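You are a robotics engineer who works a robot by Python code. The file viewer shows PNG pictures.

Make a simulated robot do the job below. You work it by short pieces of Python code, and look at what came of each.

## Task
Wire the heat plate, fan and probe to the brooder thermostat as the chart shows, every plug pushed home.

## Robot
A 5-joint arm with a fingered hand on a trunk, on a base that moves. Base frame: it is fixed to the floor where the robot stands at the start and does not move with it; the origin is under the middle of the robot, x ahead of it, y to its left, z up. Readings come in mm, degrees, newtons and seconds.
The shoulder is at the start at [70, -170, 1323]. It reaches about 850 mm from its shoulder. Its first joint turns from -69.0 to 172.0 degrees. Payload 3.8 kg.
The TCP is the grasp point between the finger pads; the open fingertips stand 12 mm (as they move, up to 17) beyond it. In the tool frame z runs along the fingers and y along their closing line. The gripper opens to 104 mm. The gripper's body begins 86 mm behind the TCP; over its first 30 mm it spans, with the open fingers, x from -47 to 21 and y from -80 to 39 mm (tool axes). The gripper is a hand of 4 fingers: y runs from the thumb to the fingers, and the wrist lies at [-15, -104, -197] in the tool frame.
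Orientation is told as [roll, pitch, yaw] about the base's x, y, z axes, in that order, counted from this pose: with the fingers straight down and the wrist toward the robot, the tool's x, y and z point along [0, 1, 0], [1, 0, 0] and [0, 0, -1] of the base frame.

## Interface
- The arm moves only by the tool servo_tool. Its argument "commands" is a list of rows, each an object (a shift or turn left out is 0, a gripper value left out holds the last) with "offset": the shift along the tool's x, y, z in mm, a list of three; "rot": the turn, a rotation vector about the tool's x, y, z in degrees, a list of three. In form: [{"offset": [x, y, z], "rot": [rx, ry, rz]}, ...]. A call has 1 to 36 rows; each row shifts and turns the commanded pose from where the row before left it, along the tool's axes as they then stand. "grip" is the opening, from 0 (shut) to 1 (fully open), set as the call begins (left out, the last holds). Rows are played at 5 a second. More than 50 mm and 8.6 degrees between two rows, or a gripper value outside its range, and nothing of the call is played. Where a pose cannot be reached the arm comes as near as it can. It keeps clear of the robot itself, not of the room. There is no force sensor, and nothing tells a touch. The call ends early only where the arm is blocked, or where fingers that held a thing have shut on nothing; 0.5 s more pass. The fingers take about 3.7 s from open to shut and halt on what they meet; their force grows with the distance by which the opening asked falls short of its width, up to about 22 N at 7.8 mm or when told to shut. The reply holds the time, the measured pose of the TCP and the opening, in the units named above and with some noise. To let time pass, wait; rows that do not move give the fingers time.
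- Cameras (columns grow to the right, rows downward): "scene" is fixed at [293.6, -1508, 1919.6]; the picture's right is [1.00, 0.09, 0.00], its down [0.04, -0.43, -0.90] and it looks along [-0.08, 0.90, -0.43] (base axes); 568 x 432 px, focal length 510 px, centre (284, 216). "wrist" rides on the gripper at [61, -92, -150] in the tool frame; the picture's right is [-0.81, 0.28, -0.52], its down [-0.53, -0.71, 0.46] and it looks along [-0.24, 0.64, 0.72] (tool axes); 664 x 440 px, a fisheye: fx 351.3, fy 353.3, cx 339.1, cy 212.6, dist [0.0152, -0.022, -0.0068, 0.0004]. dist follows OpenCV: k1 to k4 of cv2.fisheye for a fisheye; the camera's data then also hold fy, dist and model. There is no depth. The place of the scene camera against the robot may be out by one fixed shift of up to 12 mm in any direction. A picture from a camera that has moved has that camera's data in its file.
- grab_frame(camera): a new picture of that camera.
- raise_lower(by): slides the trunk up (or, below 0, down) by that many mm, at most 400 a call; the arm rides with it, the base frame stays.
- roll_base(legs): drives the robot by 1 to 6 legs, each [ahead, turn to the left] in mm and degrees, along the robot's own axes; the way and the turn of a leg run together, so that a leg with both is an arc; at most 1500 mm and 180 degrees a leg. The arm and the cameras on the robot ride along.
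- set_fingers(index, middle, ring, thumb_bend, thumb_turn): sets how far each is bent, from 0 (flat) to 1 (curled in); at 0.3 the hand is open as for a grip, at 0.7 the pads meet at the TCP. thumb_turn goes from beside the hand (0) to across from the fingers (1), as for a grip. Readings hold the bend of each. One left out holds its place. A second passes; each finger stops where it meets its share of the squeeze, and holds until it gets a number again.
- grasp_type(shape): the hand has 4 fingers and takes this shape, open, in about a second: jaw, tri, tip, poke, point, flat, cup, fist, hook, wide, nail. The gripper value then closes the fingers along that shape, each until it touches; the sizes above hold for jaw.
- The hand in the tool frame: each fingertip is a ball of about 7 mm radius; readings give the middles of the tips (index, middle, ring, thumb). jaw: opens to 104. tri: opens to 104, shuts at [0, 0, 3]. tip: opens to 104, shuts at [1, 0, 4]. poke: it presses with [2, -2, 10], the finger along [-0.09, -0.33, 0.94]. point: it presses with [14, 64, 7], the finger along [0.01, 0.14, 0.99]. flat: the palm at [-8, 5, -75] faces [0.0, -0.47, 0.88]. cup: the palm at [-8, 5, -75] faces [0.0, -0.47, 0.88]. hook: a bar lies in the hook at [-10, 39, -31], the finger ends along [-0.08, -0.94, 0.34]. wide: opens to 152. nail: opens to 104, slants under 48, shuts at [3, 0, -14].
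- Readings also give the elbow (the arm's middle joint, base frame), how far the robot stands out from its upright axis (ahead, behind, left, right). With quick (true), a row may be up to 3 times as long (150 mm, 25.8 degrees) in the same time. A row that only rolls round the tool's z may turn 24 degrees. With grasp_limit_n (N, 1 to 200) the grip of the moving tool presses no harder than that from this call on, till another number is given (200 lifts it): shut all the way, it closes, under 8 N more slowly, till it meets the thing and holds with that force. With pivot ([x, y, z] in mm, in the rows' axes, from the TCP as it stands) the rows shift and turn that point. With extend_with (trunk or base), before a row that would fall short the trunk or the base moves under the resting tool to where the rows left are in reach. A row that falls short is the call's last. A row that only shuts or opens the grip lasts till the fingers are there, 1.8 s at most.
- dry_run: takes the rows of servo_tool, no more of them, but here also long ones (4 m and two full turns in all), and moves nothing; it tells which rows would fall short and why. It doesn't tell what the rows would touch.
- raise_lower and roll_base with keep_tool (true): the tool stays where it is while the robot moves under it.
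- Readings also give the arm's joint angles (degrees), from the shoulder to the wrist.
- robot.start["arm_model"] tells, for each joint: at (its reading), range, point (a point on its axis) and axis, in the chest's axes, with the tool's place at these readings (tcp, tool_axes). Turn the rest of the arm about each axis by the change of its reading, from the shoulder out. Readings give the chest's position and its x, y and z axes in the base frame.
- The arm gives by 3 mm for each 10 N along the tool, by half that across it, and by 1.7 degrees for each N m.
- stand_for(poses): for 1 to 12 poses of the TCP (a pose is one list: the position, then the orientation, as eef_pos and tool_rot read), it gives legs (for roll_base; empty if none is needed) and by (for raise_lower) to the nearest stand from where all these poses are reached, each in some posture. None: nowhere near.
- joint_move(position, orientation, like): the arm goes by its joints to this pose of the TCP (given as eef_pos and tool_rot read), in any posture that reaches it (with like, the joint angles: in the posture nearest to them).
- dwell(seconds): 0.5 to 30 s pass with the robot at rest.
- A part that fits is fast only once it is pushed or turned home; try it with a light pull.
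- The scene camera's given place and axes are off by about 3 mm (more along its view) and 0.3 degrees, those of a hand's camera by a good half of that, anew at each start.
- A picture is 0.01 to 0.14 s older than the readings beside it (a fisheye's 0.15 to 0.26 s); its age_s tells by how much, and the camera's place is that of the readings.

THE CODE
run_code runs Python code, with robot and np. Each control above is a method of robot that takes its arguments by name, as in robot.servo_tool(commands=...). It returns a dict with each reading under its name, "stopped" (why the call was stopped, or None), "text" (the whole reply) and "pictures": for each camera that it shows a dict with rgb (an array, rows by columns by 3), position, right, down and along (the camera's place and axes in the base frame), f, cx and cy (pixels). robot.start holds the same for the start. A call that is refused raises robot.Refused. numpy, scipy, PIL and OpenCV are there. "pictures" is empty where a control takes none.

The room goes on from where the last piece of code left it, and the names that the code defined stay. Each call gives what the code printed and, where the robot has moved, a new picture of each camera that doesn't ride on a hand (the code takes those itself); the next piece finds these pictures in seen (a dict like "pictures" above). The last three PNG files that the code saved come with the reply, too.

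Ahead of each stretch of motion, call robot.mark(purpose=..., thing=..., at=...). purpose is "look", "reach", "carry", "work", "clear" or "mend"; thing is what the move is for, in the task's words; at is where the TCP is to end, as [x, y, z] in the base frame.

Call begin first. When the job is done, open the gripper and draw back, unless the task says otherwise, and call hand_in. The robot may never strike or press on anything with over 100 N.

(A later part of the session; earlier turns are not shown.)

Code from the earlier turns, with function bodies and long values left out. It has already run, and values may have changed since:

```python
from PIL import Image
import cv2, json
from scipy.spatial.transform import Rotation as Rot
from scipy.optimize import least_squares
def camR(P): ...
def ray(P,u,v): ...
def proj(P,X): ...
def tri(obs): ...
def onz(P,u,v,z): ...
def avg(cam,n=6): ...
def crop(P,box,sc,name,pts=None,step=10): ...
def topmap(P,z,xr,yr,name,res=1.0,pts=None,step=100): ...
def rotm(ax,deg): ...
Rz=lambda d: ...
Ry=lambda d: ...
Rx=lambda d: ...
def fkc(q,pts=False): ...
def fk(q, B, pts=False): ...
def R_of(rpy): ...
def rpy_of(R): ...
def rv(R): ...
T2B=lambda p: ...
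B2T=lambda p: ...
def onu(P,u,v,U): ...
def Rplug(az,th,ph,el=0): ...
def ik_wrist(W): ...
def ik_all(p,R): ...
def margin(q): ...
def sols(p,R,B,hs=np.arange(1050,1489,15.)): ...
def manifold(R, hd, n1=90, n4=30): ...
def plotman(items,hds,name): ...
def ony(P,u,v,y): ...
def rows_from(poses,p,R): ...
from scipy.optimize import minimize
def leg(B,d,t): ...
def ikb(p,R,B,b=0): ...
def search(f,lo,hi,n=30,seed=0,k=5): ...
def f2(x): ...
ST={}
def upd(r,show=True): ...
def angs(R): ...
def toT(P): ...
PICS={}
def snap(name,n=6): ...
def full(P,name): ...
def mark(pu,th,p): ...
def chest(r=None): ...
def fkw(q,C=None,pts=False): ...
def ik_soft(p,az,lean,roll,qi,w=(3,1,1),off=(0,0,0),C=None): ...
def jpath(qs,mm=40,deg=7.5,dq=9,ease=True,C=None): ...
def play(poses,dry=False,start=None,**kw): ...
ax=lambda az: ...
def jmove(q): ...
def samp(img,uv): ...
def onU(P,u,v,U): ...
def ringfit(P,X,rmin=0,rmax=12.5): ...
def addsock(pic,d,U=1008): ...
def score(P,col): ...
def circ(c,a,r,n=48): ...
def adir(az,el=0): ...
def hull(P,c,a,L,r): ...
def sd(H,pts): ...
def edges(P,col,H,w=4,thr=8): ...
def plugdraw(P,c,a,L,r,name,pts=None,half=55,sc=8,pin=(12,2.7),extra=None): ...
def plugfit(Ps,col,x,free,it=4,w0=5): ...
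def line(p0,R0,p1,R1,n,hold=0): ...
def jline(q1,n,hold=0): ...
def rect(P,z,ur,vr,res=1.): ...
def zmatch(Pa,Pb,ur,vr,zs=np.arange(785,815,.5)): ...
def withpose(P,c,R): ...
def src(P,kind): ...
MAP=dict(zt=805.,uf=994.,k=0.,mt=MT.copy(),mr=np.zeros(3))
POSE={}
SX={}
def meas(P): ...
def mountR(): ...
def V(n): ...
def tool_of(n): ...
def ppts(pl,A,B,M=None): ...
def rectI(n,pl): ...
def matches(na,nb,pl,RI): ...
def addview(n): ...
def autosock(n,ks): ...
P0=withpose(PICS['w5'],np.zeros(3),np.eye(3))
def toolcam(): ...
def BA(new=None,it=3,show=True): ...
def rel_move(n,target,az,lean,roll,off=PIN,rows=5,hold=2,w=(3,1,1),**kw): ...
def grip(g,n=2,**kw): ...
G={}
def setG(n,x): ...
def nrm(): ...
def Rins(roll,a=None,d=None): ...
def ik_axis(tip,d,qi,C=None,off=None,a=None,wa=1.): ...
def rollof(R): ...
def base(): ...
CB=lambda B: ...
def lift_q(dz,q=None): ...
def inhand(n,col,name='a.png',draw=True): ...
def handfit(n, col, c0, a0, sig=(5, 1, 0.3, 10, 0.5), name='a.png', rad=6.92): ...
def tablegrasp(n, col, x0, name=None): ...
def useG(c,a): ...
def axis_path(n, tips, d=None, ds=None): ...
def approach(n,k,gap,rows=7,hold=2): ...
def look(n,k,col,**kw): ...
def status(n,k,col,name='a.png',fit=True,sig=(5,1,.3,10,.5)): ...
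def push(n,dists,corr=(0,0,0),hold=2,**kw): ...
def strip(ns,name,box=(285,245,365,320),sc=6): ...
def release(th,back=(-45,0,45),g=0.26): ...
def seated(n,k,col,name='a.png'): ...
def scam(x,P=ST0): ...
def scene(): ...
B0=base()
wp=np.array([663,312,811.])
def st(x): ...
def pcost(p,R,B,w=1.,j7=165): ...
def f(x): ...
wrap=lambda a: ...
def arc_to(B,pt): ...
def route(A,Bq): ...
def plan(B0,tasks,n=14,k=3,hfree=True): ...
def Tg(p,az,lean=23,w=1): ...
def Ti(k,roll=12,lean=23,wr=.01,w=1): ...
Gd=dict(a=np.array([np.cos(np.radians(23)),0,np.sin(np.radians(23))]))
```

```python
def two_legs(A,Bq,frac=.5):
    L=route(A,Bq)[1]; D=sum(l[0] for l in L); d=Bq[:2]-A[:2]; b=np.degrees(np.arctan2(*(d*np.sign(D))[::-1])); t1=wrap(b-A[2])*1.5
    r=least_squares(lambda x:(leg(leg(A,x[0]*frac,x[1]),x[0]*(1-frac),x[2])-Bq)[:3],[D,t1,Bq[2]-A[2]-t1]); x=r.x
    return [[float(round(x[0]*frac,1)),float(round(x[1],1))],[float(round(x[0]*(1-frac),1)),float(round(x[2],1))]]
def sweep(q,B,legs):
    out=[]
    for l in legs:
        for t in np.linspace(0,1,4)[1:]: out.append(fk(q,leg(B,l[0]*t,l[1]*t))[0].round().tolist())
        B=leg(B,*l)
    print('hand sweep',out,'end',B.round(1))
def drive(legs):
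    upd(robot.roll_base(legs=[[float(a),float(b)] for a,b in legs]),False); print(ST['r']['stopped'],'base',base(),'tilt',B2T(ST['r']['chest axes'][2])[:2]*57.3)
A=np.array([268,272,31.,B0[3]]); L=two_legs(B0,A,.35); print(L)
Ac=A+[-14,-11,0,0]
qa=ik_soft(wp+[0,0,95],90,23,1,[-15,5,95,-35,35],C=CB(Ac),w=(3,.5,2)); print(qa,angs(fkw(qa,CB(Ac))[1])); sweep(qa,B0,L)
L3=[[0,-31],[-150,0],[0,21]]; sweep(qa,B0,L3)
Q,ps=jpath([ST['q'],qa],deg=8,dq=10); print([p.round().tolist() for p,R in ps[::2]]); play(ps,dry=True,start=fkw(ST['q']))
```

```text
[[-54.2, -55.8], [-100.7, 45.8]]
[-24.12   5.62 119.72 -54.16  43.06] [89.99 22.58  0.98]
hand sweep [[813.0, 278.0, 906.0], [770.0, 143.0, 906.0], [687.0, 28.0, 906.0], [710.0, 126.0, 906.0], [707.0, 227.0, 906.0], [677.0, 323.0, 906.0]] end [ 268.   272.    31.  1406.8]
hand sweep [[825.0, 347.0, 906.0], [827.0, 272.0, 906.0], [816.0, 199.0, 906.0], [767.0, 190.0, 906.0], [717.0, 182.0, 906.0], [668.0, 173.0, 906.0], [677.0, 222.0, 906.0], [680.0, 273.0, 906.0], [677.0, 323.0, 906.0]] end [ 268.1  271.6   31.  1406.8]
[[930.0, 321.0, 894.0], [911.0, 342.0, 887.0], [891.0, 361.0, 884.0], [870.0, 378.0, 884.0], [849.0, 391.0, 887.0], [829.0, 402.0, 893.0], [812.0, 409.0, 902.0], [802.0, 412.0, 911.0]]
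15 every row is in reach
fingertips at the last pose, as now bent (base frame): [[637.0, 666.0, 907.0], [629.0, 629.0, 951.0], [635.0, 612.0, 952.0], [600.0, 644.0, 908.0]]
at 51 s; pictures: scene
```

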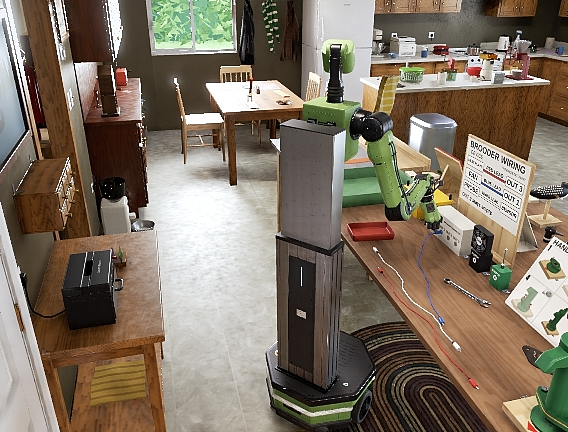

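```python
mark('reach','white lead plug',wp)
play(ps,start=fkw(ST['q']),grip=0.24)
drive([[-15,-33],[-125,0],[-10,23]]); upd(robot.dwell(seconds=.5))
P=snap('w20'); addview('w20'); BA(['w20'],it=3); full(P,'b.png')
x,E,e=plugfit([V('w20')],'w',[663,317,MAP['zt']+7,90,0,28,7.2],[0,1,3,5,6]); print(x); plugdraw(V('w20'),x[:3],adir(x[3]),x[5],x[6],'a.png',E[0],pin=(14,1.75));
```

```text
t 54.8 stop None | p [800.45 410.95 911.8 ] az/lean/roll [100.2  23.    0.2] 
  q [-24.1   5.5 119.7 -54.1  42.8] B [ 402.53  286.25   41.02 1406.8 ] w 24.8 tips [[-0.2, 19.0, 3.5], [-9.5, -3.5, -46.8], [-24.0, -6.7, -54.8], [0.0, -19.7, 3.1]] [0.61, 0.93, 0.95, 0.61, 1.0]
  err [-1.11 -1.46  0.54] [ 0.05 -0.09  0.18]
None base [ 270.99  269.17   31.11 1407.8 ] tilt [-0.67 -0.37]
t 59.8 stop None | p [667.98 316.28 909.9 ] az/lean/roll [90.2 22.9  0.4] 
  q [-24.    5.4 119.7 -54.4  42.7] B [ 254.58  261.7    31.1  1407.8 ] w 24.8 tips [[-0.2, 19.0, 3.5], [-9.5, -3.5, -46.8], [-24.0, -6.7, -54.8], [0.0, -19.7, 3.1]] [0.61, 0.93, 0.95, 0.61, 1.0]
matches 2004 rms 0.34 sock rms 0.20 map [ 801.6   998.29   -6.34   58.94  -92.11 -149.47   -0.14    0.01    0.11] sd [0.66 0.45 0.93 0.26 0.33 0.59 0.03 0.03 0.04]
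{'sens': [997.7, 399.6, 846.4], 'o1': [997.9, 339.6, 846.6], 'o2': [998.4, 279.7, 846.6], 'o3': [998.7, 219.8, 846.6], 'hp': [995.5, 618.9, 846.6], 'probe': [1000.7, -65.0, 846.6], 'fan': [999.8, 74.9, 846.6]}
  w20 tool [668.38 316.44 910.76] [90.22 22.87  0.42] vs readings [ 0.13 -0.62 -0.18] [ 0.   -0.01 -0.01] nT/nF 193 148
[663.14 313.92 808.6   89.83   0.    28.7    7.28]
at 60 s; pictures: scene, b.png, a.png
```

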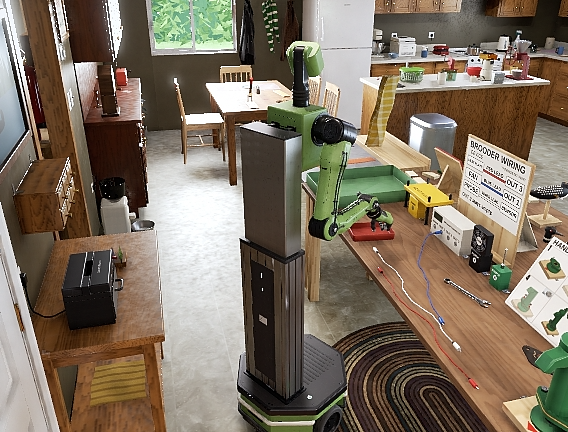

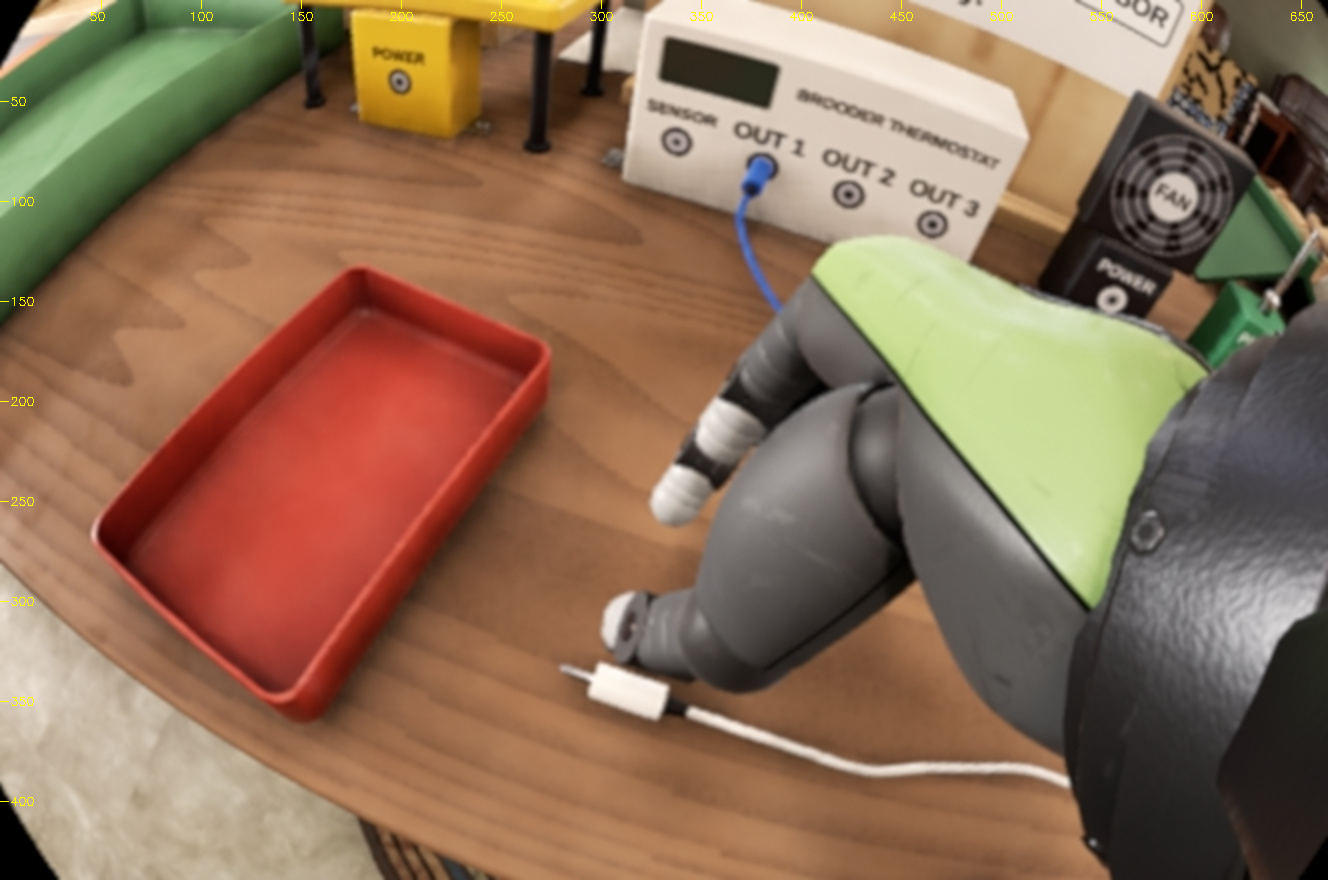

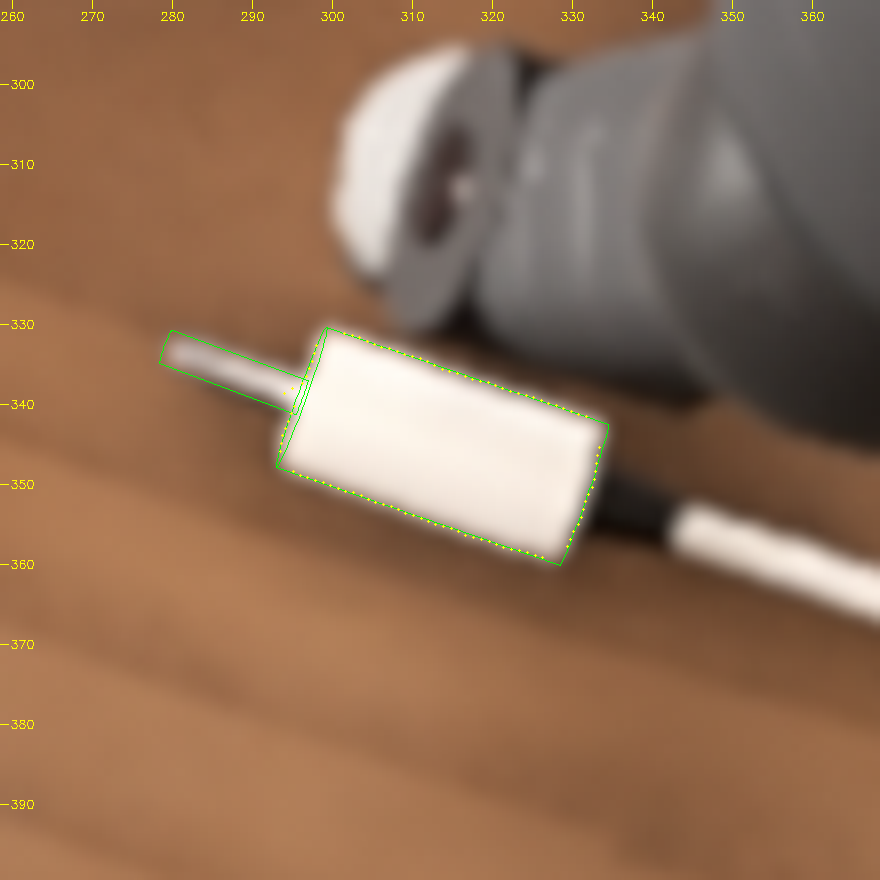

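```python
autosock('w20',['hp','sens','o2','o3']); BA(['w20'],it=1,show=False)
xw=plugfit([V('w20')],'w',[663,314,MAP['zt']+7,90,0,28.5,7.2],[0,1,3,5,6])[0]; print(xw)
def gtarget(x,h): t=x[:3]-4.8*adir(x[3]); t[2]=MAP['zt']+h; return t
rel_move('w20',gtarget(xw,8.0),xw[3],23,1,rows=7,w=(3,.5,2))
def atplug(n,col,x0,name='a.png',rad=7.):
    P=snap(n); addview(n); BA([n],it=3,show=False); p,R=tool_of(n); m=meas(P); print(n,'tool',p,angs(R),'vs readings',p-m[0])
    x,E,e=plugfit([V(n)],col,np.r_[x0[:2],MAP['zt']+7,x0[3],0,28+2*(rad-7),rad],[0,1,3,6],w0=4); print('plug',x,'tips rel',(p+ST['tips']@R.T-x[:3])[[0,3]]@Rz(x[3]))
    plugdraw(V(n),x[:3],adir(*x[3:5]),28,x[6],name,E[0],pin=(G.get('pin',10),2)); return x
G['pin']=14; x=atplug('w21','w',xw,rad=7.2)
```

```text
hp [-0.02 -0.05]; sens [-0.03 -0.05]; o2 [-0.07  0.07]; o3 [-0.04  0.02]; [663.14 313.92 808.6   89.83   0.    28.7    7.28]
delta [ -4.73  -8.71 -98.38] q [-22.61   4.74  98.78 -35.23  42.7 ] [89.86 23.12  1.  ]
t 62.2 stop None | p [664.08 308.22 812.1 ] az/lean/roll [89.8 23.2  0.9] 
  q [-22.6   4.8  98.8 -35.1  42.7] B [ 254.45  261.64   31.11 1407.8 ] w 24.8 tips [[-0.2, 19.0, 3.5], [-9.5, -3.5, -46.8], [-24.0, -6.7, -54.8], [0.0, -19.7, 3.1]] [0.61, 0.93, 0.95, 0.61, 1.0]
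  err [-0.07 -0.77 -1.5 ] [ 0.08 -0.1  -0.06]
w21 tool [663.58 308.23 812.44] [89.91 23.16  0.93] vs readings [-0.82 -0.36 -0.37]
plug [663.16 313.97 808.9   89.92   0.    28.4    7.13] tips rel [[ -4.56 -19.38  -0.06]
 [ -4.52  19.31   1.02]]
at 62 s; pictures: scene, a.png
```

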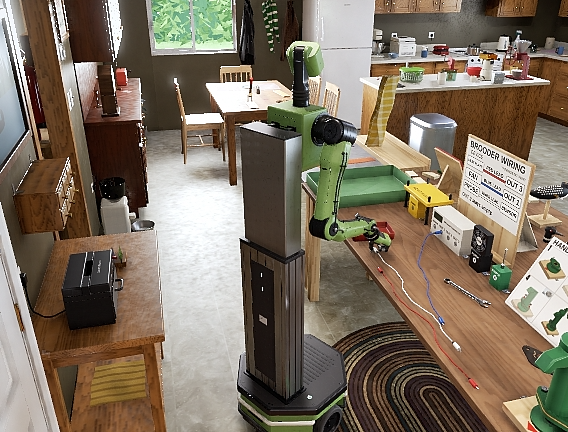

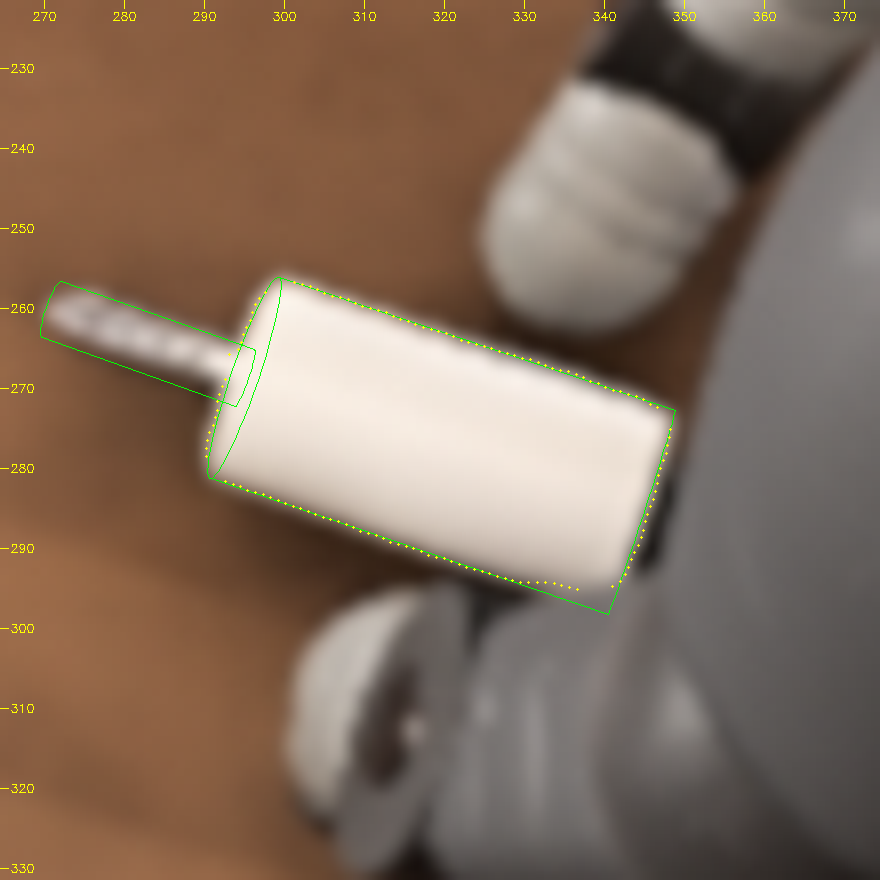

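```python
def close_down(dz,d=(0,0)):
    s0=fkw(ST['q']); e=fkw(lift_q([d[0],d[1],-dz])); return play([e]*5,start=s0,grip=0.)
close_down(1.5)
x=atplug('w22','w',x,rad=7.2)
```

```text
t 63.7 stop None | p [663.72 307.5  813.5 ] az/lean/roll [89.8 23.3  0.8] 
  q [-22.5   4.8  98.7 -35.   42.7] B [ 254.06  261.14   31.12 1406.5 ] w 7.8 tips [[1.2, 10.4, 4.6], [-8.5, -3.8, -50.7], [-25.5, -7.0, -60.4], [0.1, -11.0, 2.7]] [0.67, 0.96, 0.98, 0.67, 1.0]
  err [-1.09 -1.53  0.85] [ 0.13 -0.03 -0.11]
w22 tool [664.71 308.26 812.25] [89.89 23.16  0.85] vs readings [ 0.15 -0.21 -0.57]
plug [663.01 313.95 809.04  93.8    0.    28.4    7.05] tips rel [[ -3.59 -11.84  -0.7 ]
 [ -3.89   9.6    0.93]]
at 64 s; pictures: scene, a.png
```

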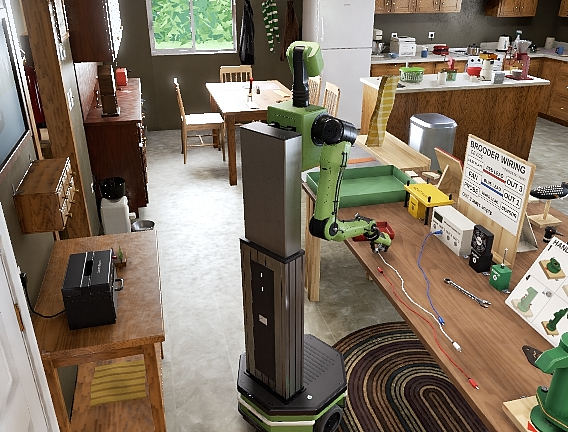

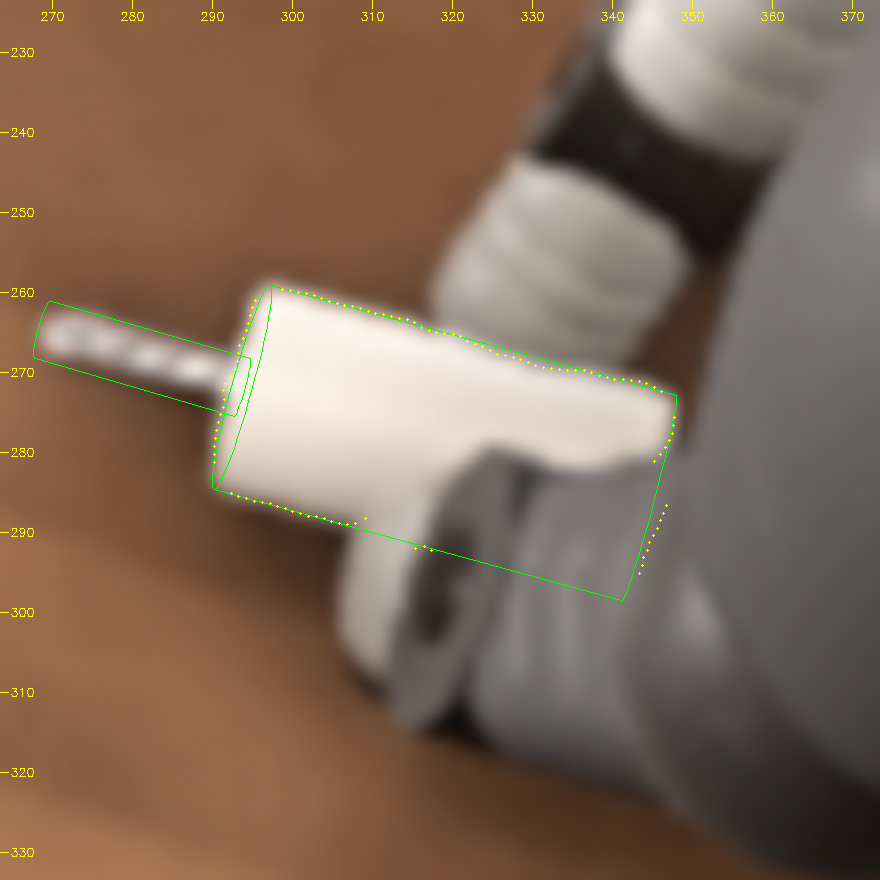

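```python
RAD={'b':6.98,'w':7.15,'r':7.0}
_hf=handfit
def handfit(n,col,c0,a0,sig=(5,1,.3,10,.5),name='a.png'): return _hf(n,col,c0,a0,sig,name,RAD[col])
tablegrasp('w22','w',x); useG(G['c0'],G['a0']); B0=base(); print(B0)
def scan(k,B0,ds,ts,qi=[5,25,70,-80,140]):
    for d in ds:
        for t in ts:
            Bq=leg(B0,d,t); Cq=CB(leg(Bq,-5,0)); o=[]
            for back in (80,-20):
                q,e=ik_axis(SX[k]-back*nrm(),nrm(),qi,Cq); o+=[q.round(),round(e,1),round(rollof(fkw(q,Cq)[1]))]
                if back==80: pa=fkw(q)[0]
            print(d,t,Bq.round(),*o,'at A',pa.round())
scan('sens',B0,(100,140,180),(10,15,20,25))
```

```text
w22 shift/yaw/pitch [ 0.02  0.12  0.   -0.48 -0.   -0.07] res 0.14 tip [29.79 -3.67 16.29] yaw -4.2 lean 23.2
[ 270.87  269.11   31.12 1406.5 ]
100 10 [ 352.  328.   41. 1406.] [ -1.  14.  93. -83. 149.] 0.0 36 [ 16.  17.  70. -79. 144.] 0.0 31 at A [801. 242. 855.]
100 15 [ 349.  331.   46. 1406.] [ -3.  18.  93. -87. 154.] 0.0 31 [ 14.  21.  71. -82. 147.] 0.0 26 at A [799. 192. 855.]
100 20 [ 346.  335.   51. 1406.] [ -4.  22.  93. -91. 158.] 0.0 25 [ 11.  25.  70. -85. 150.] 0.0 21 at A [792. 142. 855.]
100 25 [ 343.  338.   56. 1406.] [ -6.  25.  92. -95. 161.] 0.0 19 [  9.  29.  69. -88. 153.] 0.0 15 at A [780.  92. 855.]
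140 10 [ 384.  352.   41. 1406.] [ -8.  14. 100. -84. 151.] 0.0 35 [  9.  18.  79. -82. 145.] 0.0 30 at A [765. 224. 855.]
140 15 [ 380.  356.   46. 1406.] [ -9.  18. 100. -87. 156.] 0.0 30 [  6.  22.  80. -86. 149.] 0.0 25 at A [762. 176. 855.]
140 20 [ 376.  361.   51. 1406.] [-11.  22. 100. -91. 160.] 0.0 25 [  4.  26.  79. -89. 152.] 0.0 19 at A [755. 127. 854.]
140 25 [ 371.  365.   56. 1406.] [-13.  25.  99. -96. 164.] 0.0 18 [  2.  30.  77. -92. 155.] 0.0 12 at A [743.  80. 854.]
180 10 [ 416.  375.   41. 1406.] [-14.  15. 106. -83. 153.] 0.0 35 [  2.  19.  88. -85. 147.] 0.0 29 at A [729. 207. 854.]
180 15 [ 411.  381.   46. 1406.] [-16.  19. 106. -87. 158.] 0.0 30 [ -0.  23.  88. -88. 151.] 0.0 23 at A [725. 160. 854.]
180 20 [ 406.  387.   51. 1406.] [-18.  23. 106. -91. 163.] 0.0 24 [ -2.  27.  87. -92. 155.] 0.0 17 at A [717. 113. 854.]
180 25 [ 400.  392.   56. 1406.] [-19.  26. 104. -96. 167.] 0.0 17 [ -4.  30.  85. -95. 158.] 0.0 10 at A [705.  67. 854.]
at 64 s; pictures: none, as the robot has not moved
```

```python
LEG=(140,20); Bq=leg(B0,*LEG)
qp,e=ik_axis(SX['sens']-60*nrm()+[0,0,8],nrm(),[5,25,70,-80,140],CB(Bq))
qm=ik_soft(np.array([775,232,885]),20,23,15,(qp+ST['q'])/2,w=(1,.7,.3)); print(qm,angs(fkw(qm)[1]),fkw(qm)[1]@G['a'],qp); sweep(qm,B0,[LEG])
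q1=lift_q(8); q2=lift_q([3,0,22])
Q,ps=jpath([q2,qm],deg=8,dq=10,mm=25); ps=[fkw(q1),fkw(q2)]+ps
print([p.round().tolist() for p,R in ps[::2]])
mark('carry','white lead plug to SENSOR',SX['sens']-nrm()*18)
if play(ps,start=fkw(ST['q'])):
    P=snap('w23',3); handfit('w23','w',G['c0'],G['a0'])
```

```text
[ -7.32  17.44 104.25 -83.25 116.74] [20.3  22.31 25.34] [0.91 0.41 0.02] [ -8.78  23.56  98.32 -93.85 158.89]
hand sweep [[824.0, 323.0, 879.0], [853.0, 413.0, 879.0], [871.0, 506.0, 879.0]] end [ 375.8  360.7   51.1 1406.5]
[[665.0, 309.0, 821.0], [673.0, 307.0, 836.0], [694.0, 297.0, 841.0], [716.0, 284.0, 850.0], [739.0, 268.0, 860.0], [760.0, 248.0, 873.0], [775.0, 232.0, 885.0]]
t 67.6 stop None | p [773.73 230.91 881.8 ] az/lean/roll [20.4 22.  25.3] 
  q [ -7.3  17.3 103.8 -83.  116.6] B [ 254.44  261.     31.12 1406.5 ] w 7.3 tips [[1.2, 11.5, 4.7], [-8.0, -2.0, -59.4], [-25.4, -3.6, -66.3], [1.5, -11.9, 3.4]] [0.66, 1.0, 1.0, 0.68, 1.0]
  err [-1.27 -1.09 -3.2 ] [-0.13  0.25  0.24]
w23 shift/yaw/pitch [-0.23 -0.1  -0.    4.55  0.01  0.04] res 0.13 tip [29.65 -1.25 16.23] yaw 0.3 lean 23.2
at 68 s; pictures: scene, a.png
```

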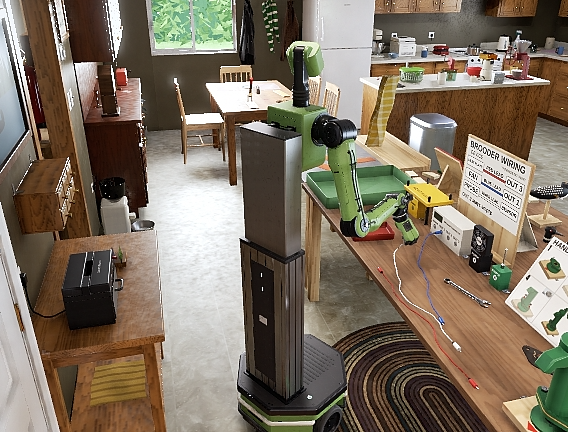

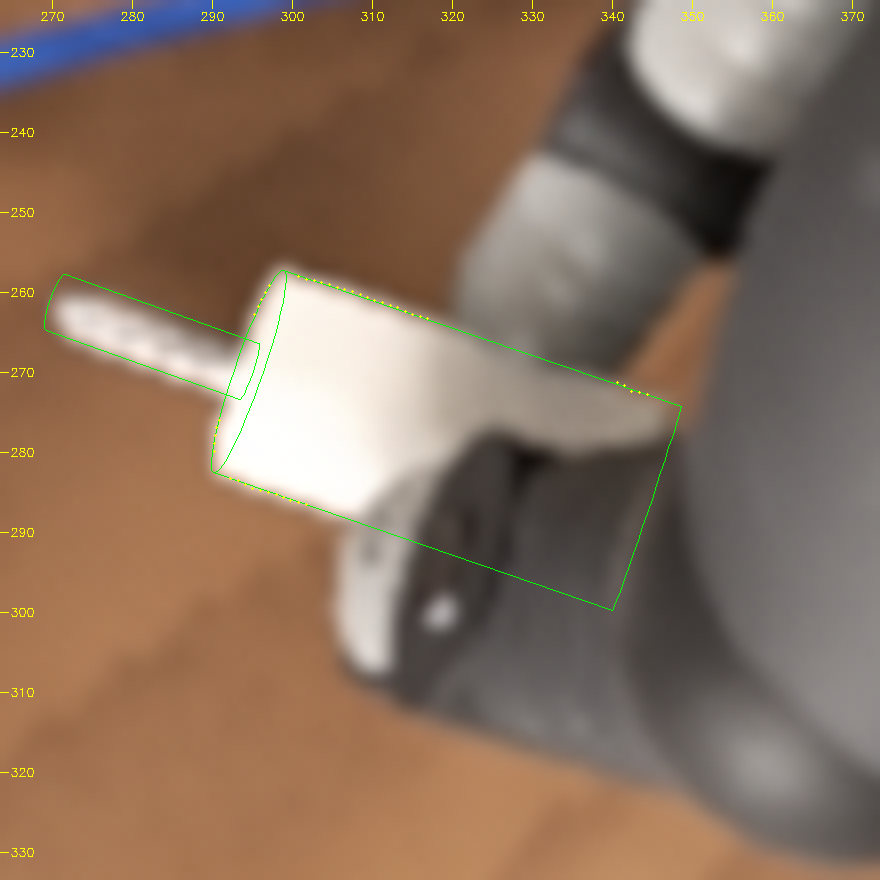

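```python
drive([LEG]); useG(*handfit('w23','w',G['c0'],G['a0'],name=None))
def to_socket(k,gap=15,via=45,qi=None):
    qe,e=ik_axis(SX[k]-gap*nrm(),nrm(),ST['q'] if qi is None else qi); qv,e2=ik_axis(SX[k]-via*nrm()+[0,0,6],nrm(),qe); print(qe,e,e2,'roll',rollof(fkw(qe)[1])); assert e<.2
    Q,ps=jpath([ST['q'],qv,qe],deg=8,dq=10,mm=22); print([(p+R@G['tip']).round().tolist() for p,R in ps])
    return ps
ps=to_socket('sens',qi=qp)
assert max((p+R@G['tip'])[0] for p,R in ps)<985
play(ps+[ps[-1]]*2,start=fkw(ST['q']))
P=look('w24','sens','w'); full(P,'b.png')
```

```text
None base [ 372.3   361.14   50.87 1406.9 ] tilt [-0.57 -0.49]
w23 shift/yaw/pitch [-0.23 -0.1  -0.    4.55  0.01  0.04] res 0.13 tip [29.65 -1.25 16.23] yaw 0.3 lean 23.2
[ -1.72  25.    85.94 -85.98 152.09] 3.410605131648481e-13 1.1368683772161603e-13 roll 21.929277830887262
[[890.0, 511.0, 879.0], [902.0, 494.0, 876.0], [915.0, 475.0, 873.0], [927.0, 455.0, 870.0], [938.0, 434.0, 866.0], [947.0, 414.0, 860.0], [954.0, 396.0, 851.0], [973.0, 395.0, 848.0], [983.0, 399.0, 847.0]]
t 72.6 stop None | p [948.5  396.35 848.5 ] az/lean/roll [ 0.9 23.3 22. ] 
  q [ -1.8  25.   86.1 -85.9 152. ] B [ 360.42  345.18   50.89 1405.8 ] w 7.3 tips [[1.2, 11.5, 4.7], [-8.0, -2.0, -59.4], [-25.4, -3.6, -66.3], [-0.1, -11.6, 2.8]] [0.66, 1.0, 1.0, 0.68, 1.0]
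  err [-0.49 -0.32 -0.85] [0.07 0.03 0.24]
w24 tool [948.81 393.6  849.43] [ 0.48 23.35 21.93] vs readings [ 0.71 -2.39  1.34] [-0.16 -0.05 -0.41]
w24 shift/yaw/pitch [-0.35  0.   -0.01  2.42  0.    0.06] res 0.24 tip [29.54 -2.32 16.18] yaw -1.8 lean 23.2
tip - socket [-15.12  -3.2    0.84] axis az/el 2.1 0.8
at 73 s; pictures: scene, a.png, b.png
```

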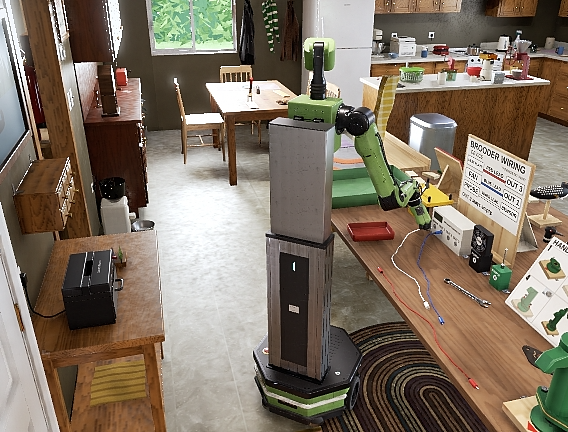

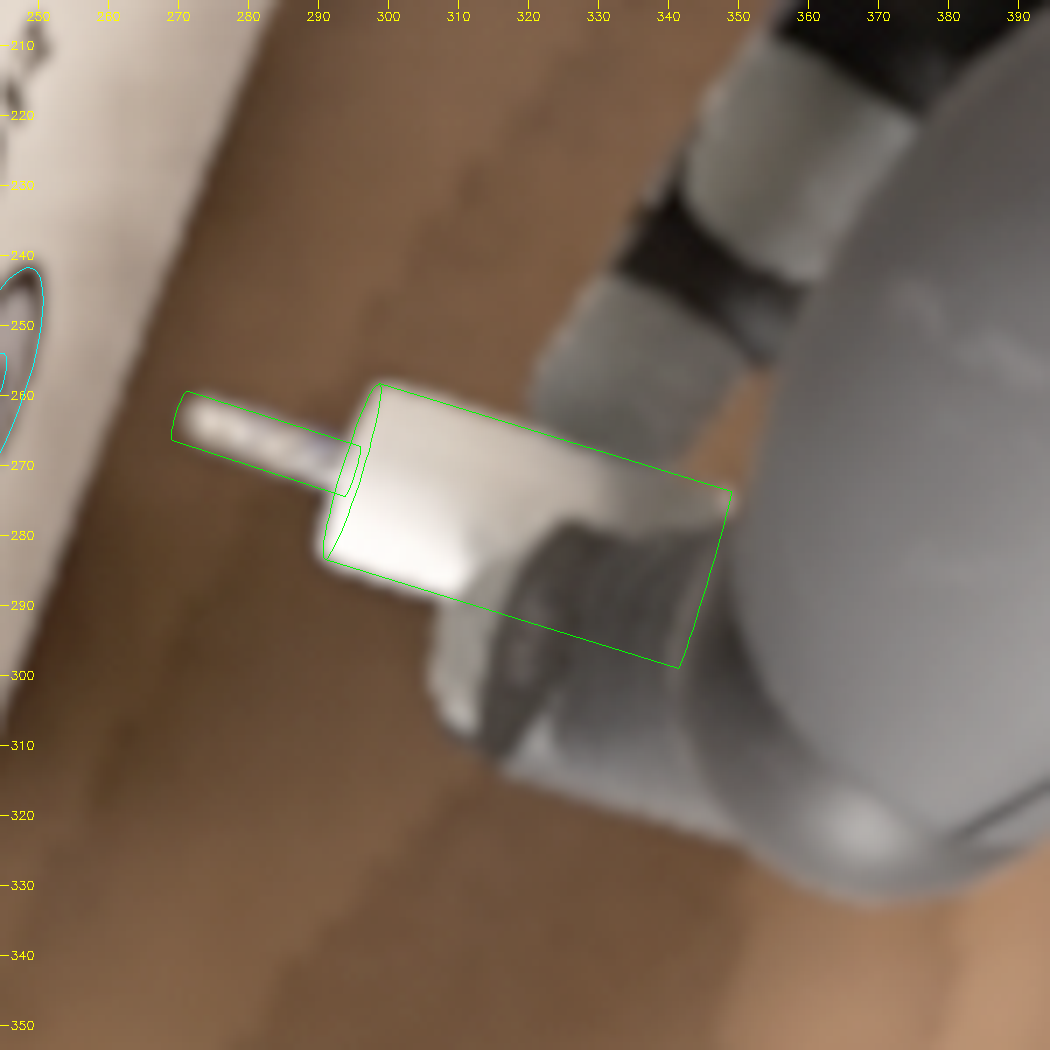

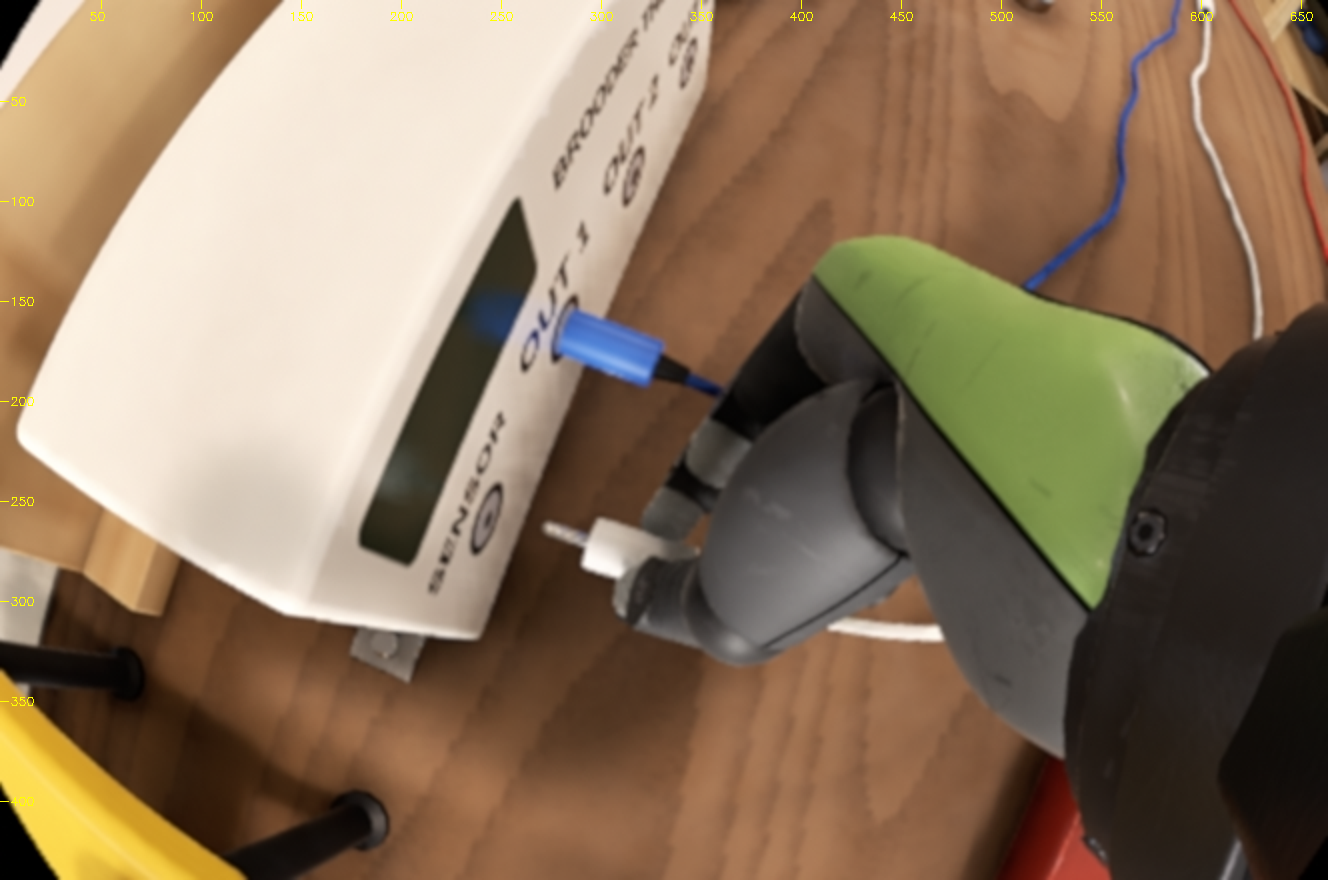

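```python
def locate(n,socks=(),it=3,sig=(3,3,.6,.06,.06,.4),ref=None):
    # pose of one new view against the fixed map
    if 'RI' not in MAP or MAP['RIkey']!=tuple(KEY):
        MAP['RI']={(k,pl):rectI(k,pl) for k in KEY for pl in 'TF'}; MAP['RIkey']=tuple(KEY)
    RI=dict(MAP['RI']); pm,Rm=meas(PICS[n]); c0=pm+Rm@MAP['mt']; R0=Rm@mountR()
    if ref is not None:
        p1,R1=tool_of(ref); p2,R2=meas(PICS[ref]); POSE[n]=(c0+p1-p2,R1@R2.T@R0)
    elif n not in POSE: POSE[n]=(c0,R0)
    for _ in range(it):
        for pl in 'TF': RI[n,pl]=rectI(n,pl)
        M=[m for k in KEY if k!=n for pl in 'TF' for m in matches(k,n,pl,RI)]; cnt={}
        Xa=np.array([POSE[m[0]][0]+POSE[m[0]][1]@m[3] for m in M]); db=np.array([m[4] for m in M]); W=np.array([m[5] for m in M])/np.sqrt(len(KEY)/5); isT=np.array([m[2]=='T' for m in M])
        nr=np.where(isT[:,None],[0,0,1.],nrm()); ob=[(SX[k],ray(P0,*ringfit(V(n),SX[k],rmax=11.5))[1]) for k in socks]; C,R=POSE[n]
        def un(x): return C+x[:3],Rot.from_rotvec(x[3:]*.2,degrees=True).as_matrix()@R
        def f(x):
            c,Rr=un(x); d=db@Rr.T; X=c+d*(((Xa-c)*nr).sum(1)/(d*nr).sum(1))[:,None]-Xa; r1=np.einsum('nij,nj->ni',W,np.where(isT[:,None],X[:,:2],X[:,1:])); r1=r1/(1+(r1**2).sum(1,keepdims=True)/4)**.25
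            r2=[(Rr.T@(S-c)/np.linalg.norm(S-c)-o)*352/.25 for S,o in ob]
            return np.r_[r1.ravel(),np.ravel(r2),np.r_[c-c0,rv(Rr@R0.T)]/sig]
        r=least_squares(f,np.zeros(6),diff_step=None); POSE[n]=un(r.x)
    p,R=tool_of(n); CV=np.linalg.inv(r.jac.T@r.jac); l=p-POSE[n][0]; Jp=np.c_[np.eye(3),-np.radians(.2)*np.array([[0,-l[2],l[1]],[l[2],0,-l[0]],[-l[1],l[0],0]])]
    print(n,'tool',p,angs(R),'vs readings',p-pm,rv(R@Rm.T),'nT/F',isT.sum(),(~isT).sum(),'rms %.2f'%r.fun[:2*len(M)].std(),'sd',np.sqrt(np.diag(Jp@CV@Jp.T)),'sock',r.fun[2*len(M):-6]*.25)
KEY=['w2','w3c','w4','w5','w7','w8','w9','w19','w20','w21']
for n in ('w20','w21','w22'): p,R=tool_of(n); m=meas(PICS[n]); print(n,p-m[0],rv(R@m[1].T))
ps24=POSE.pop('w24'); POSE.pop('w6'); BA(it=2)
POSE['w24']=ps24; locate('w24',['sens','o2']); tablegrasp('w22','w',x); status('w24','sens','w'); seated('w24','o1','b','b.png'); seated('w19','o1','b','c.png');
print(plugfit([V('w24'),V('w19'),V('w20')],'b',np.r_[SX['o1']-14*nrm(),0.4,0,28,6.95],[0,1,2,3,4],w0=3)[0]-np.r_[SX['o1']-14*nrm(),0.4,0,28,6.95])
```

```text
w20 [-0.01 -0.39 -0.33] [-0.   -0.01  0.02]
w21 [-1.09 -0.26 -0.56] [0.01 0.07 0.06]
w22 [-0.11 -0.13 -0.83] [-0.07  0.09  0.04]
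matches 2444 rms 0.34 sock rms 0.20 map [ 802.25  998.19   -6.18   59.04  -92.27 -149.82   -0.15    0.01    0.11] sd [0.64 0.44 0.88 0.26 0.31 0.58 0.02 0.03 0.04]
{'sens': [997.6, 399.5, 847.1], 'o1': [997.8, 339.5, 847.2], 'o2': [998.3, 279.7, 847.2], 'o3': [998.6, 219.8, 847.2], 'hp': [995.4, 618.6, 847.3], 'probe': [1000.5, -64.9, 847.2], 'fan': [999.7, 74.9, 847.2]}
  w0 tool [ 323.9  -378.81 1002.61] [70.59  0.02  0.04] vs readings [-0.14  0.17 -0.16] [0.   0.02 0.01] nT/nF 8 0
  w2 tool [ 770.03  161.92 1088.69] [114.97  -0.23   0.11] vs readings [-0.59  2.7   1.41] [-0.21 -0.11  0.01] nT/nF 452 150
  w3c tool [729.67 141.75 925.51] [84.93 10.73 -1.17] vs readings [ 1.03 -0.61  0.35] [0.03 0.01 0.02] nT/nF 431 167
  w4 tool [733.   142.67 859.88] [85.19 12.14 -0.37] vs readings [-0.24  1.09  0.35] [0.08 0.08 0.02] nT/nF 418 98
  w5 tool [727.86 140.88 834.81] [84.84 16.45 -3.24] vs readings [-0.63 -0.13 -0.06] [-0.    0.05  0.02] nT/nF 416 106
  w7 tool [728.6  140.47 813.68] [85.73 14.77 -2.21] vs readings [0.24 0.4  0.81] [ 0.04 -0.02  0.03] nT/nF 389 44
  w8 tool [728.22 105.03 870.92] [-20.74  12.81  28.36] vs readings [-0.01 -0.61  0.57] [-0.14 -0.07  0.02] nT/nF 166 11
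  w9 tool [878.96 327.05 870.52] [-4.82 12.6  28.56] vs readings [ 0.01  0.38 -1.29] [-0.01  0.03 -0.05] nT/nF 193 168
  w19 tool [933.39 313.93 895.14] [-2.08 14.58 23.8 ] vs readings [-0.38 -0.68  0.01] [-0.12  0.16 -0.05] nT/nF 147 123
  w20 tool [668.69 316.56 910.89] [90.21 22.87  0.41] vs readings [ 0.45 -0.5  -0.05] [ 0.01 -0.03 -0.02] nT/nF 264 169
  w21 tool [663.71 308.26 812.59] [89.9  23.17  0.92] vs readings [-0.69 -0.33 -0.22] [0.01 0.04 0.02] nT/nF 379 105
  w22 tool [664.86 308.28 812.33] [89.89 23.16  0.85] vs readings [ 0.29 -0.19 -0.49] [-0.06  0.06  0.  ] nT/nF 377 107
w24 tool [949.25 392.68 849.57] [ 0.4  23.37 21.89] vs readings [ 1.15 -3.31  1.48] [-0.2  -0.07 -0.49] nT/F 121 120 rms 0.47 sd [0.03 0.05 0.09] sock [-0.06  0.06 -0.03  0.03 -0.08 -0.03]
w22 shift/yaw/pitch [ 0.02  0.12  0.   -0.48 -0.   -0.07] res 0.14 tip [29.82 -3.78 16.17] yaw -4.3 lean 23.2
w24 shift/yaw/pitch [-0.52  0.04 -0.01  2.48  0.    0.06] res 0.24 tip [29.42 -2.35 15.99] yaw -1.8 lean 23.2
tip - socket [-15.    -3.28   0.56] axis az/el 2.0 0.8
o1 offset from flush [-0.62  1.39  0.   -3.76] 0.3018453124083065
o1 offset from flush [-1.2   0.93  0.   -2.09] 0.3476393719673129
[-0.96  1.14 -0.76 -1.68  6.39  0.    0.  ]
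at 73 s; pictures: a.png, b.png, c.png
```

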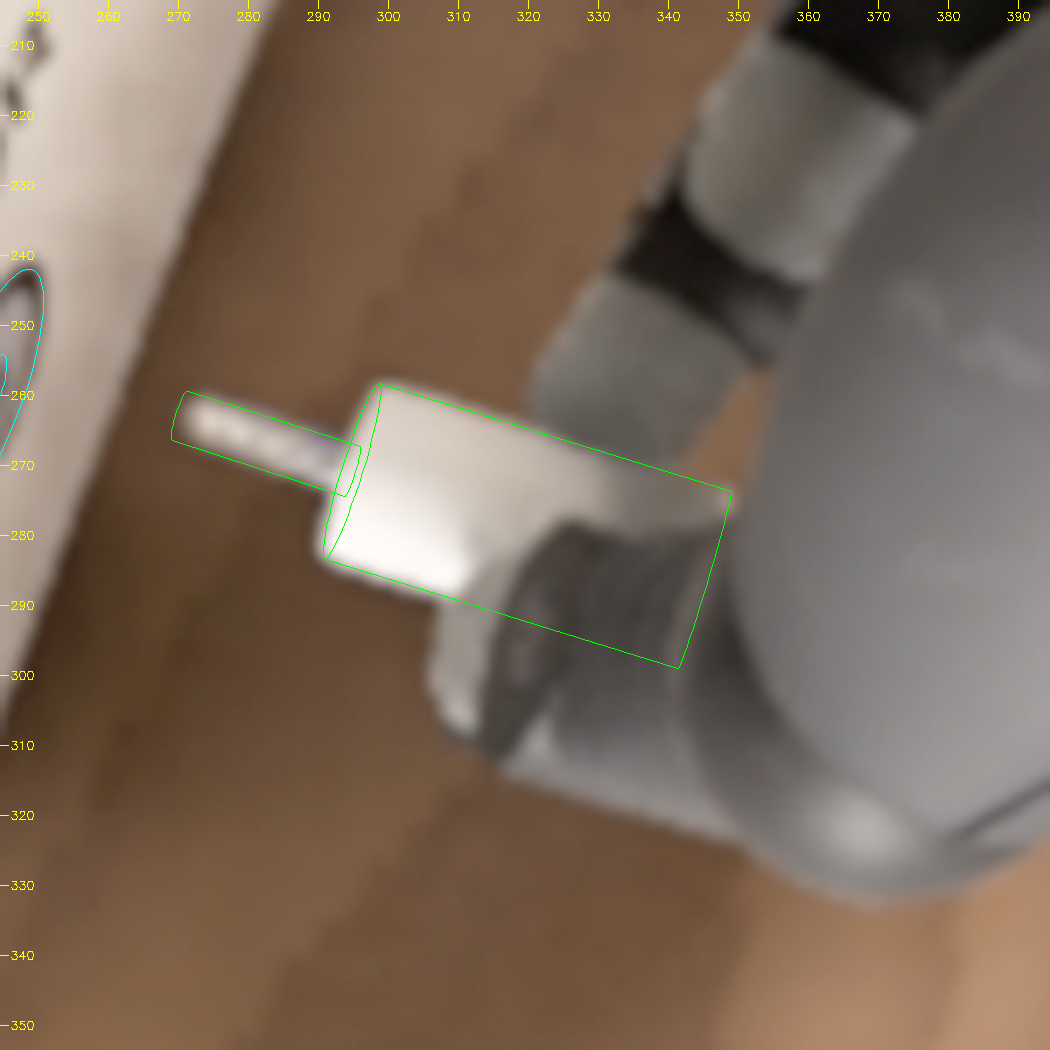

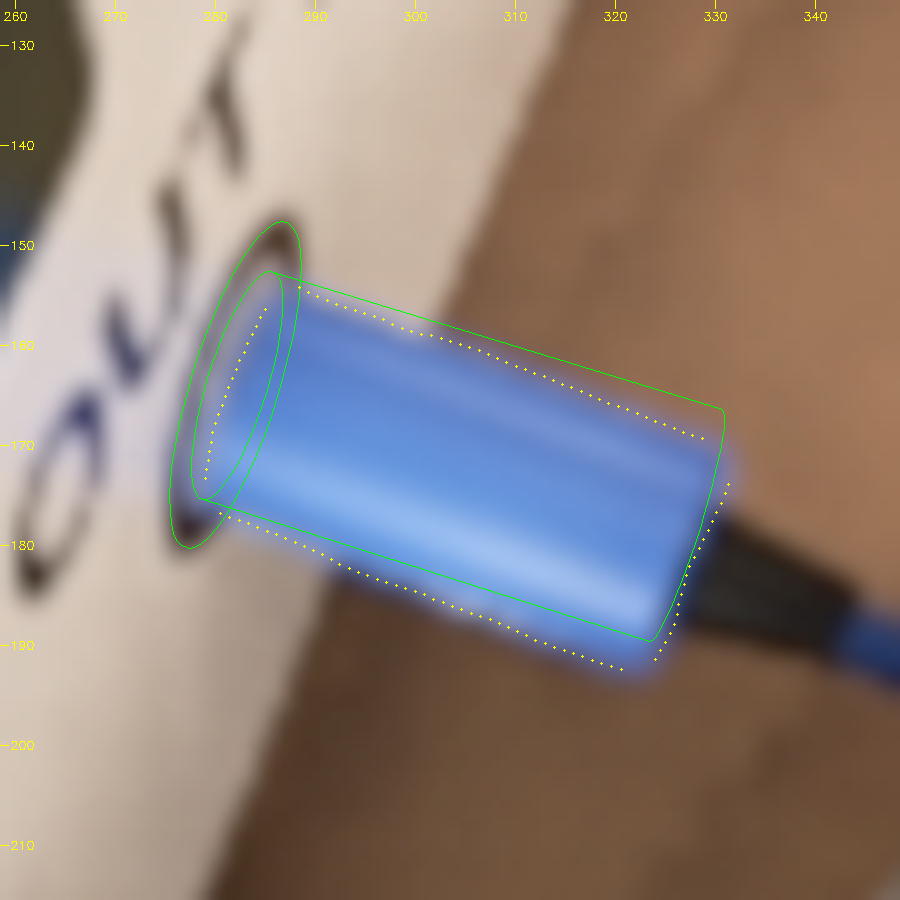

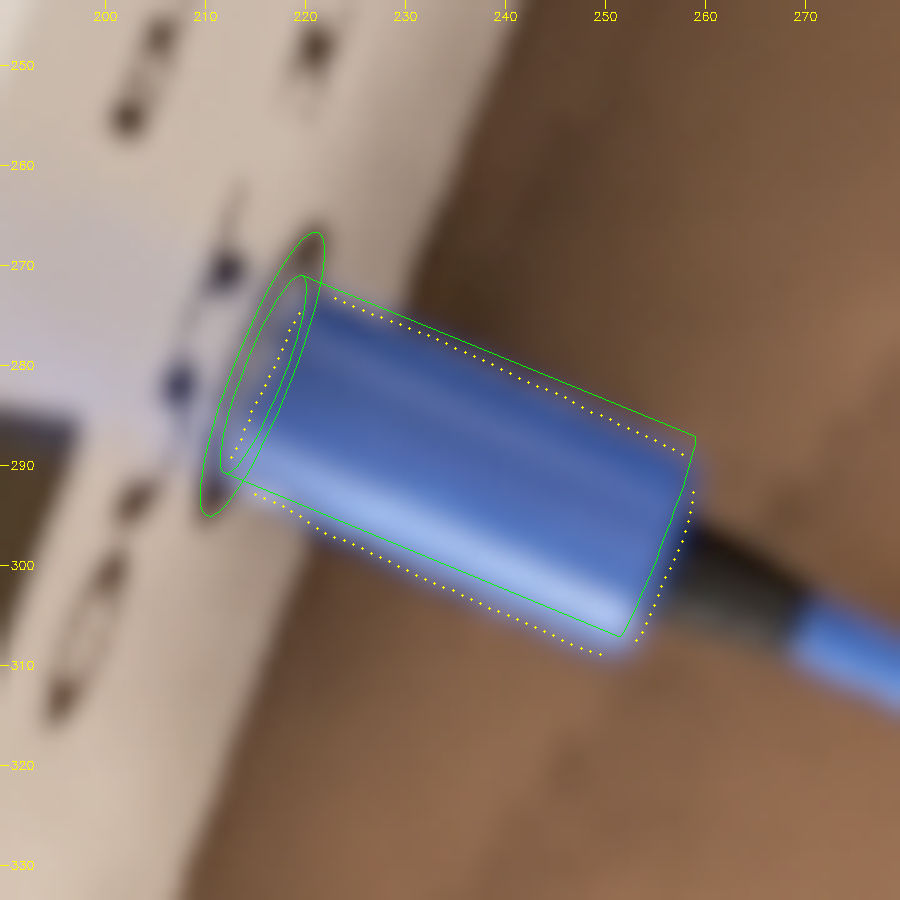

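```python
upd(robot.dwell(seconds=.5))
def look(n,k,col,socks=(),ref=None,**kw):
    P=snap(n); locate(n,socks,ref=ref); status(n,k,col,**kw); return P
def status(n,k,col,name='a.png',fit=True,sig=(5,1,.3,10,.5)):
    if fit: useG(*handfit(n,col,G['c0'],G['a0'],name=None,sig=sig))
    p,R=tool_of(n); t=p+R@G['tip']; a=R@G['a']; print('tip - socket',t-SX[k],'axis az/el %.1f %.1f'%(np.degrees(np.arctan2(a[1],a[0])),np.degrees(np.arcsin(a[2]))))
    P=dict(V(n)); P['rgb']=(255*(P['rgb']/255.)**.75).astype(np.uint8); sc=8; box=(225,225,365,320); crop(P,box,sc,name); im=np.array(Image.open(name)).copy(); f=lambda uv:((uv-box[:2]+.5)*sc).round().astype(np.int32); c=p+R@G['c']; L=G.get('pin',10)
    for uv in (hull(P,c,a,28,7),hull(P,c+a*(14+L/2),a,L,2)): cv2.polylines(im,[f(uv)],True,(0,255,0),1)
    for r in (2.5,10): cv2.polylines(im,[f(proj(P,circ(SX[k],nrm(),r)))],True,(0,255,255),1)
    Image.fromarray(im).save(name)
P=look('w25','sens','w',['sens','o2'],ref='w24')
```

```text
t 73.1 stop None | p [948.41 396.38 848.4 ] az/lean/roll [ 0.8 23.3 22. ] 
  q [ -1.8  25.   86.1 -85.9 152. ] B [ 360.42  345.18   50.89 1405.8 ] w 7.3 tips [[1.2, 11.5, 4.7], [-8.0, -2.0, -59.4], [-25.4, -3.6, -66.3], [-0.1, -11.6, 2.8]] [0.66, 1.0, 1.0, 0.68, 1.0]
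w25 tool [949.53 393.03 846.88] [ 0.57 22.99 22.12] vs readings [ 1.49 -2.96 -1.18] [ 0.03  0.27 -0.15] nT/F 121 67 rms 0.87 sd [0.05 0.1  0.14] sock [ 0.59 -3.61  0.66 -0.64  0.72  0.24]
w25 shift/yaw/pitch [-0.52 -0.16 -0.    3.23  0.    0.05] res 0.20 tip [29.41 -2.14 15.99] yaw -1.0 lean 23.2
tip - socket [-14.76  -2.94  -2.4 ] axis az/el 1.6 0.2
at 73 s; pictures: scene, a.png
```

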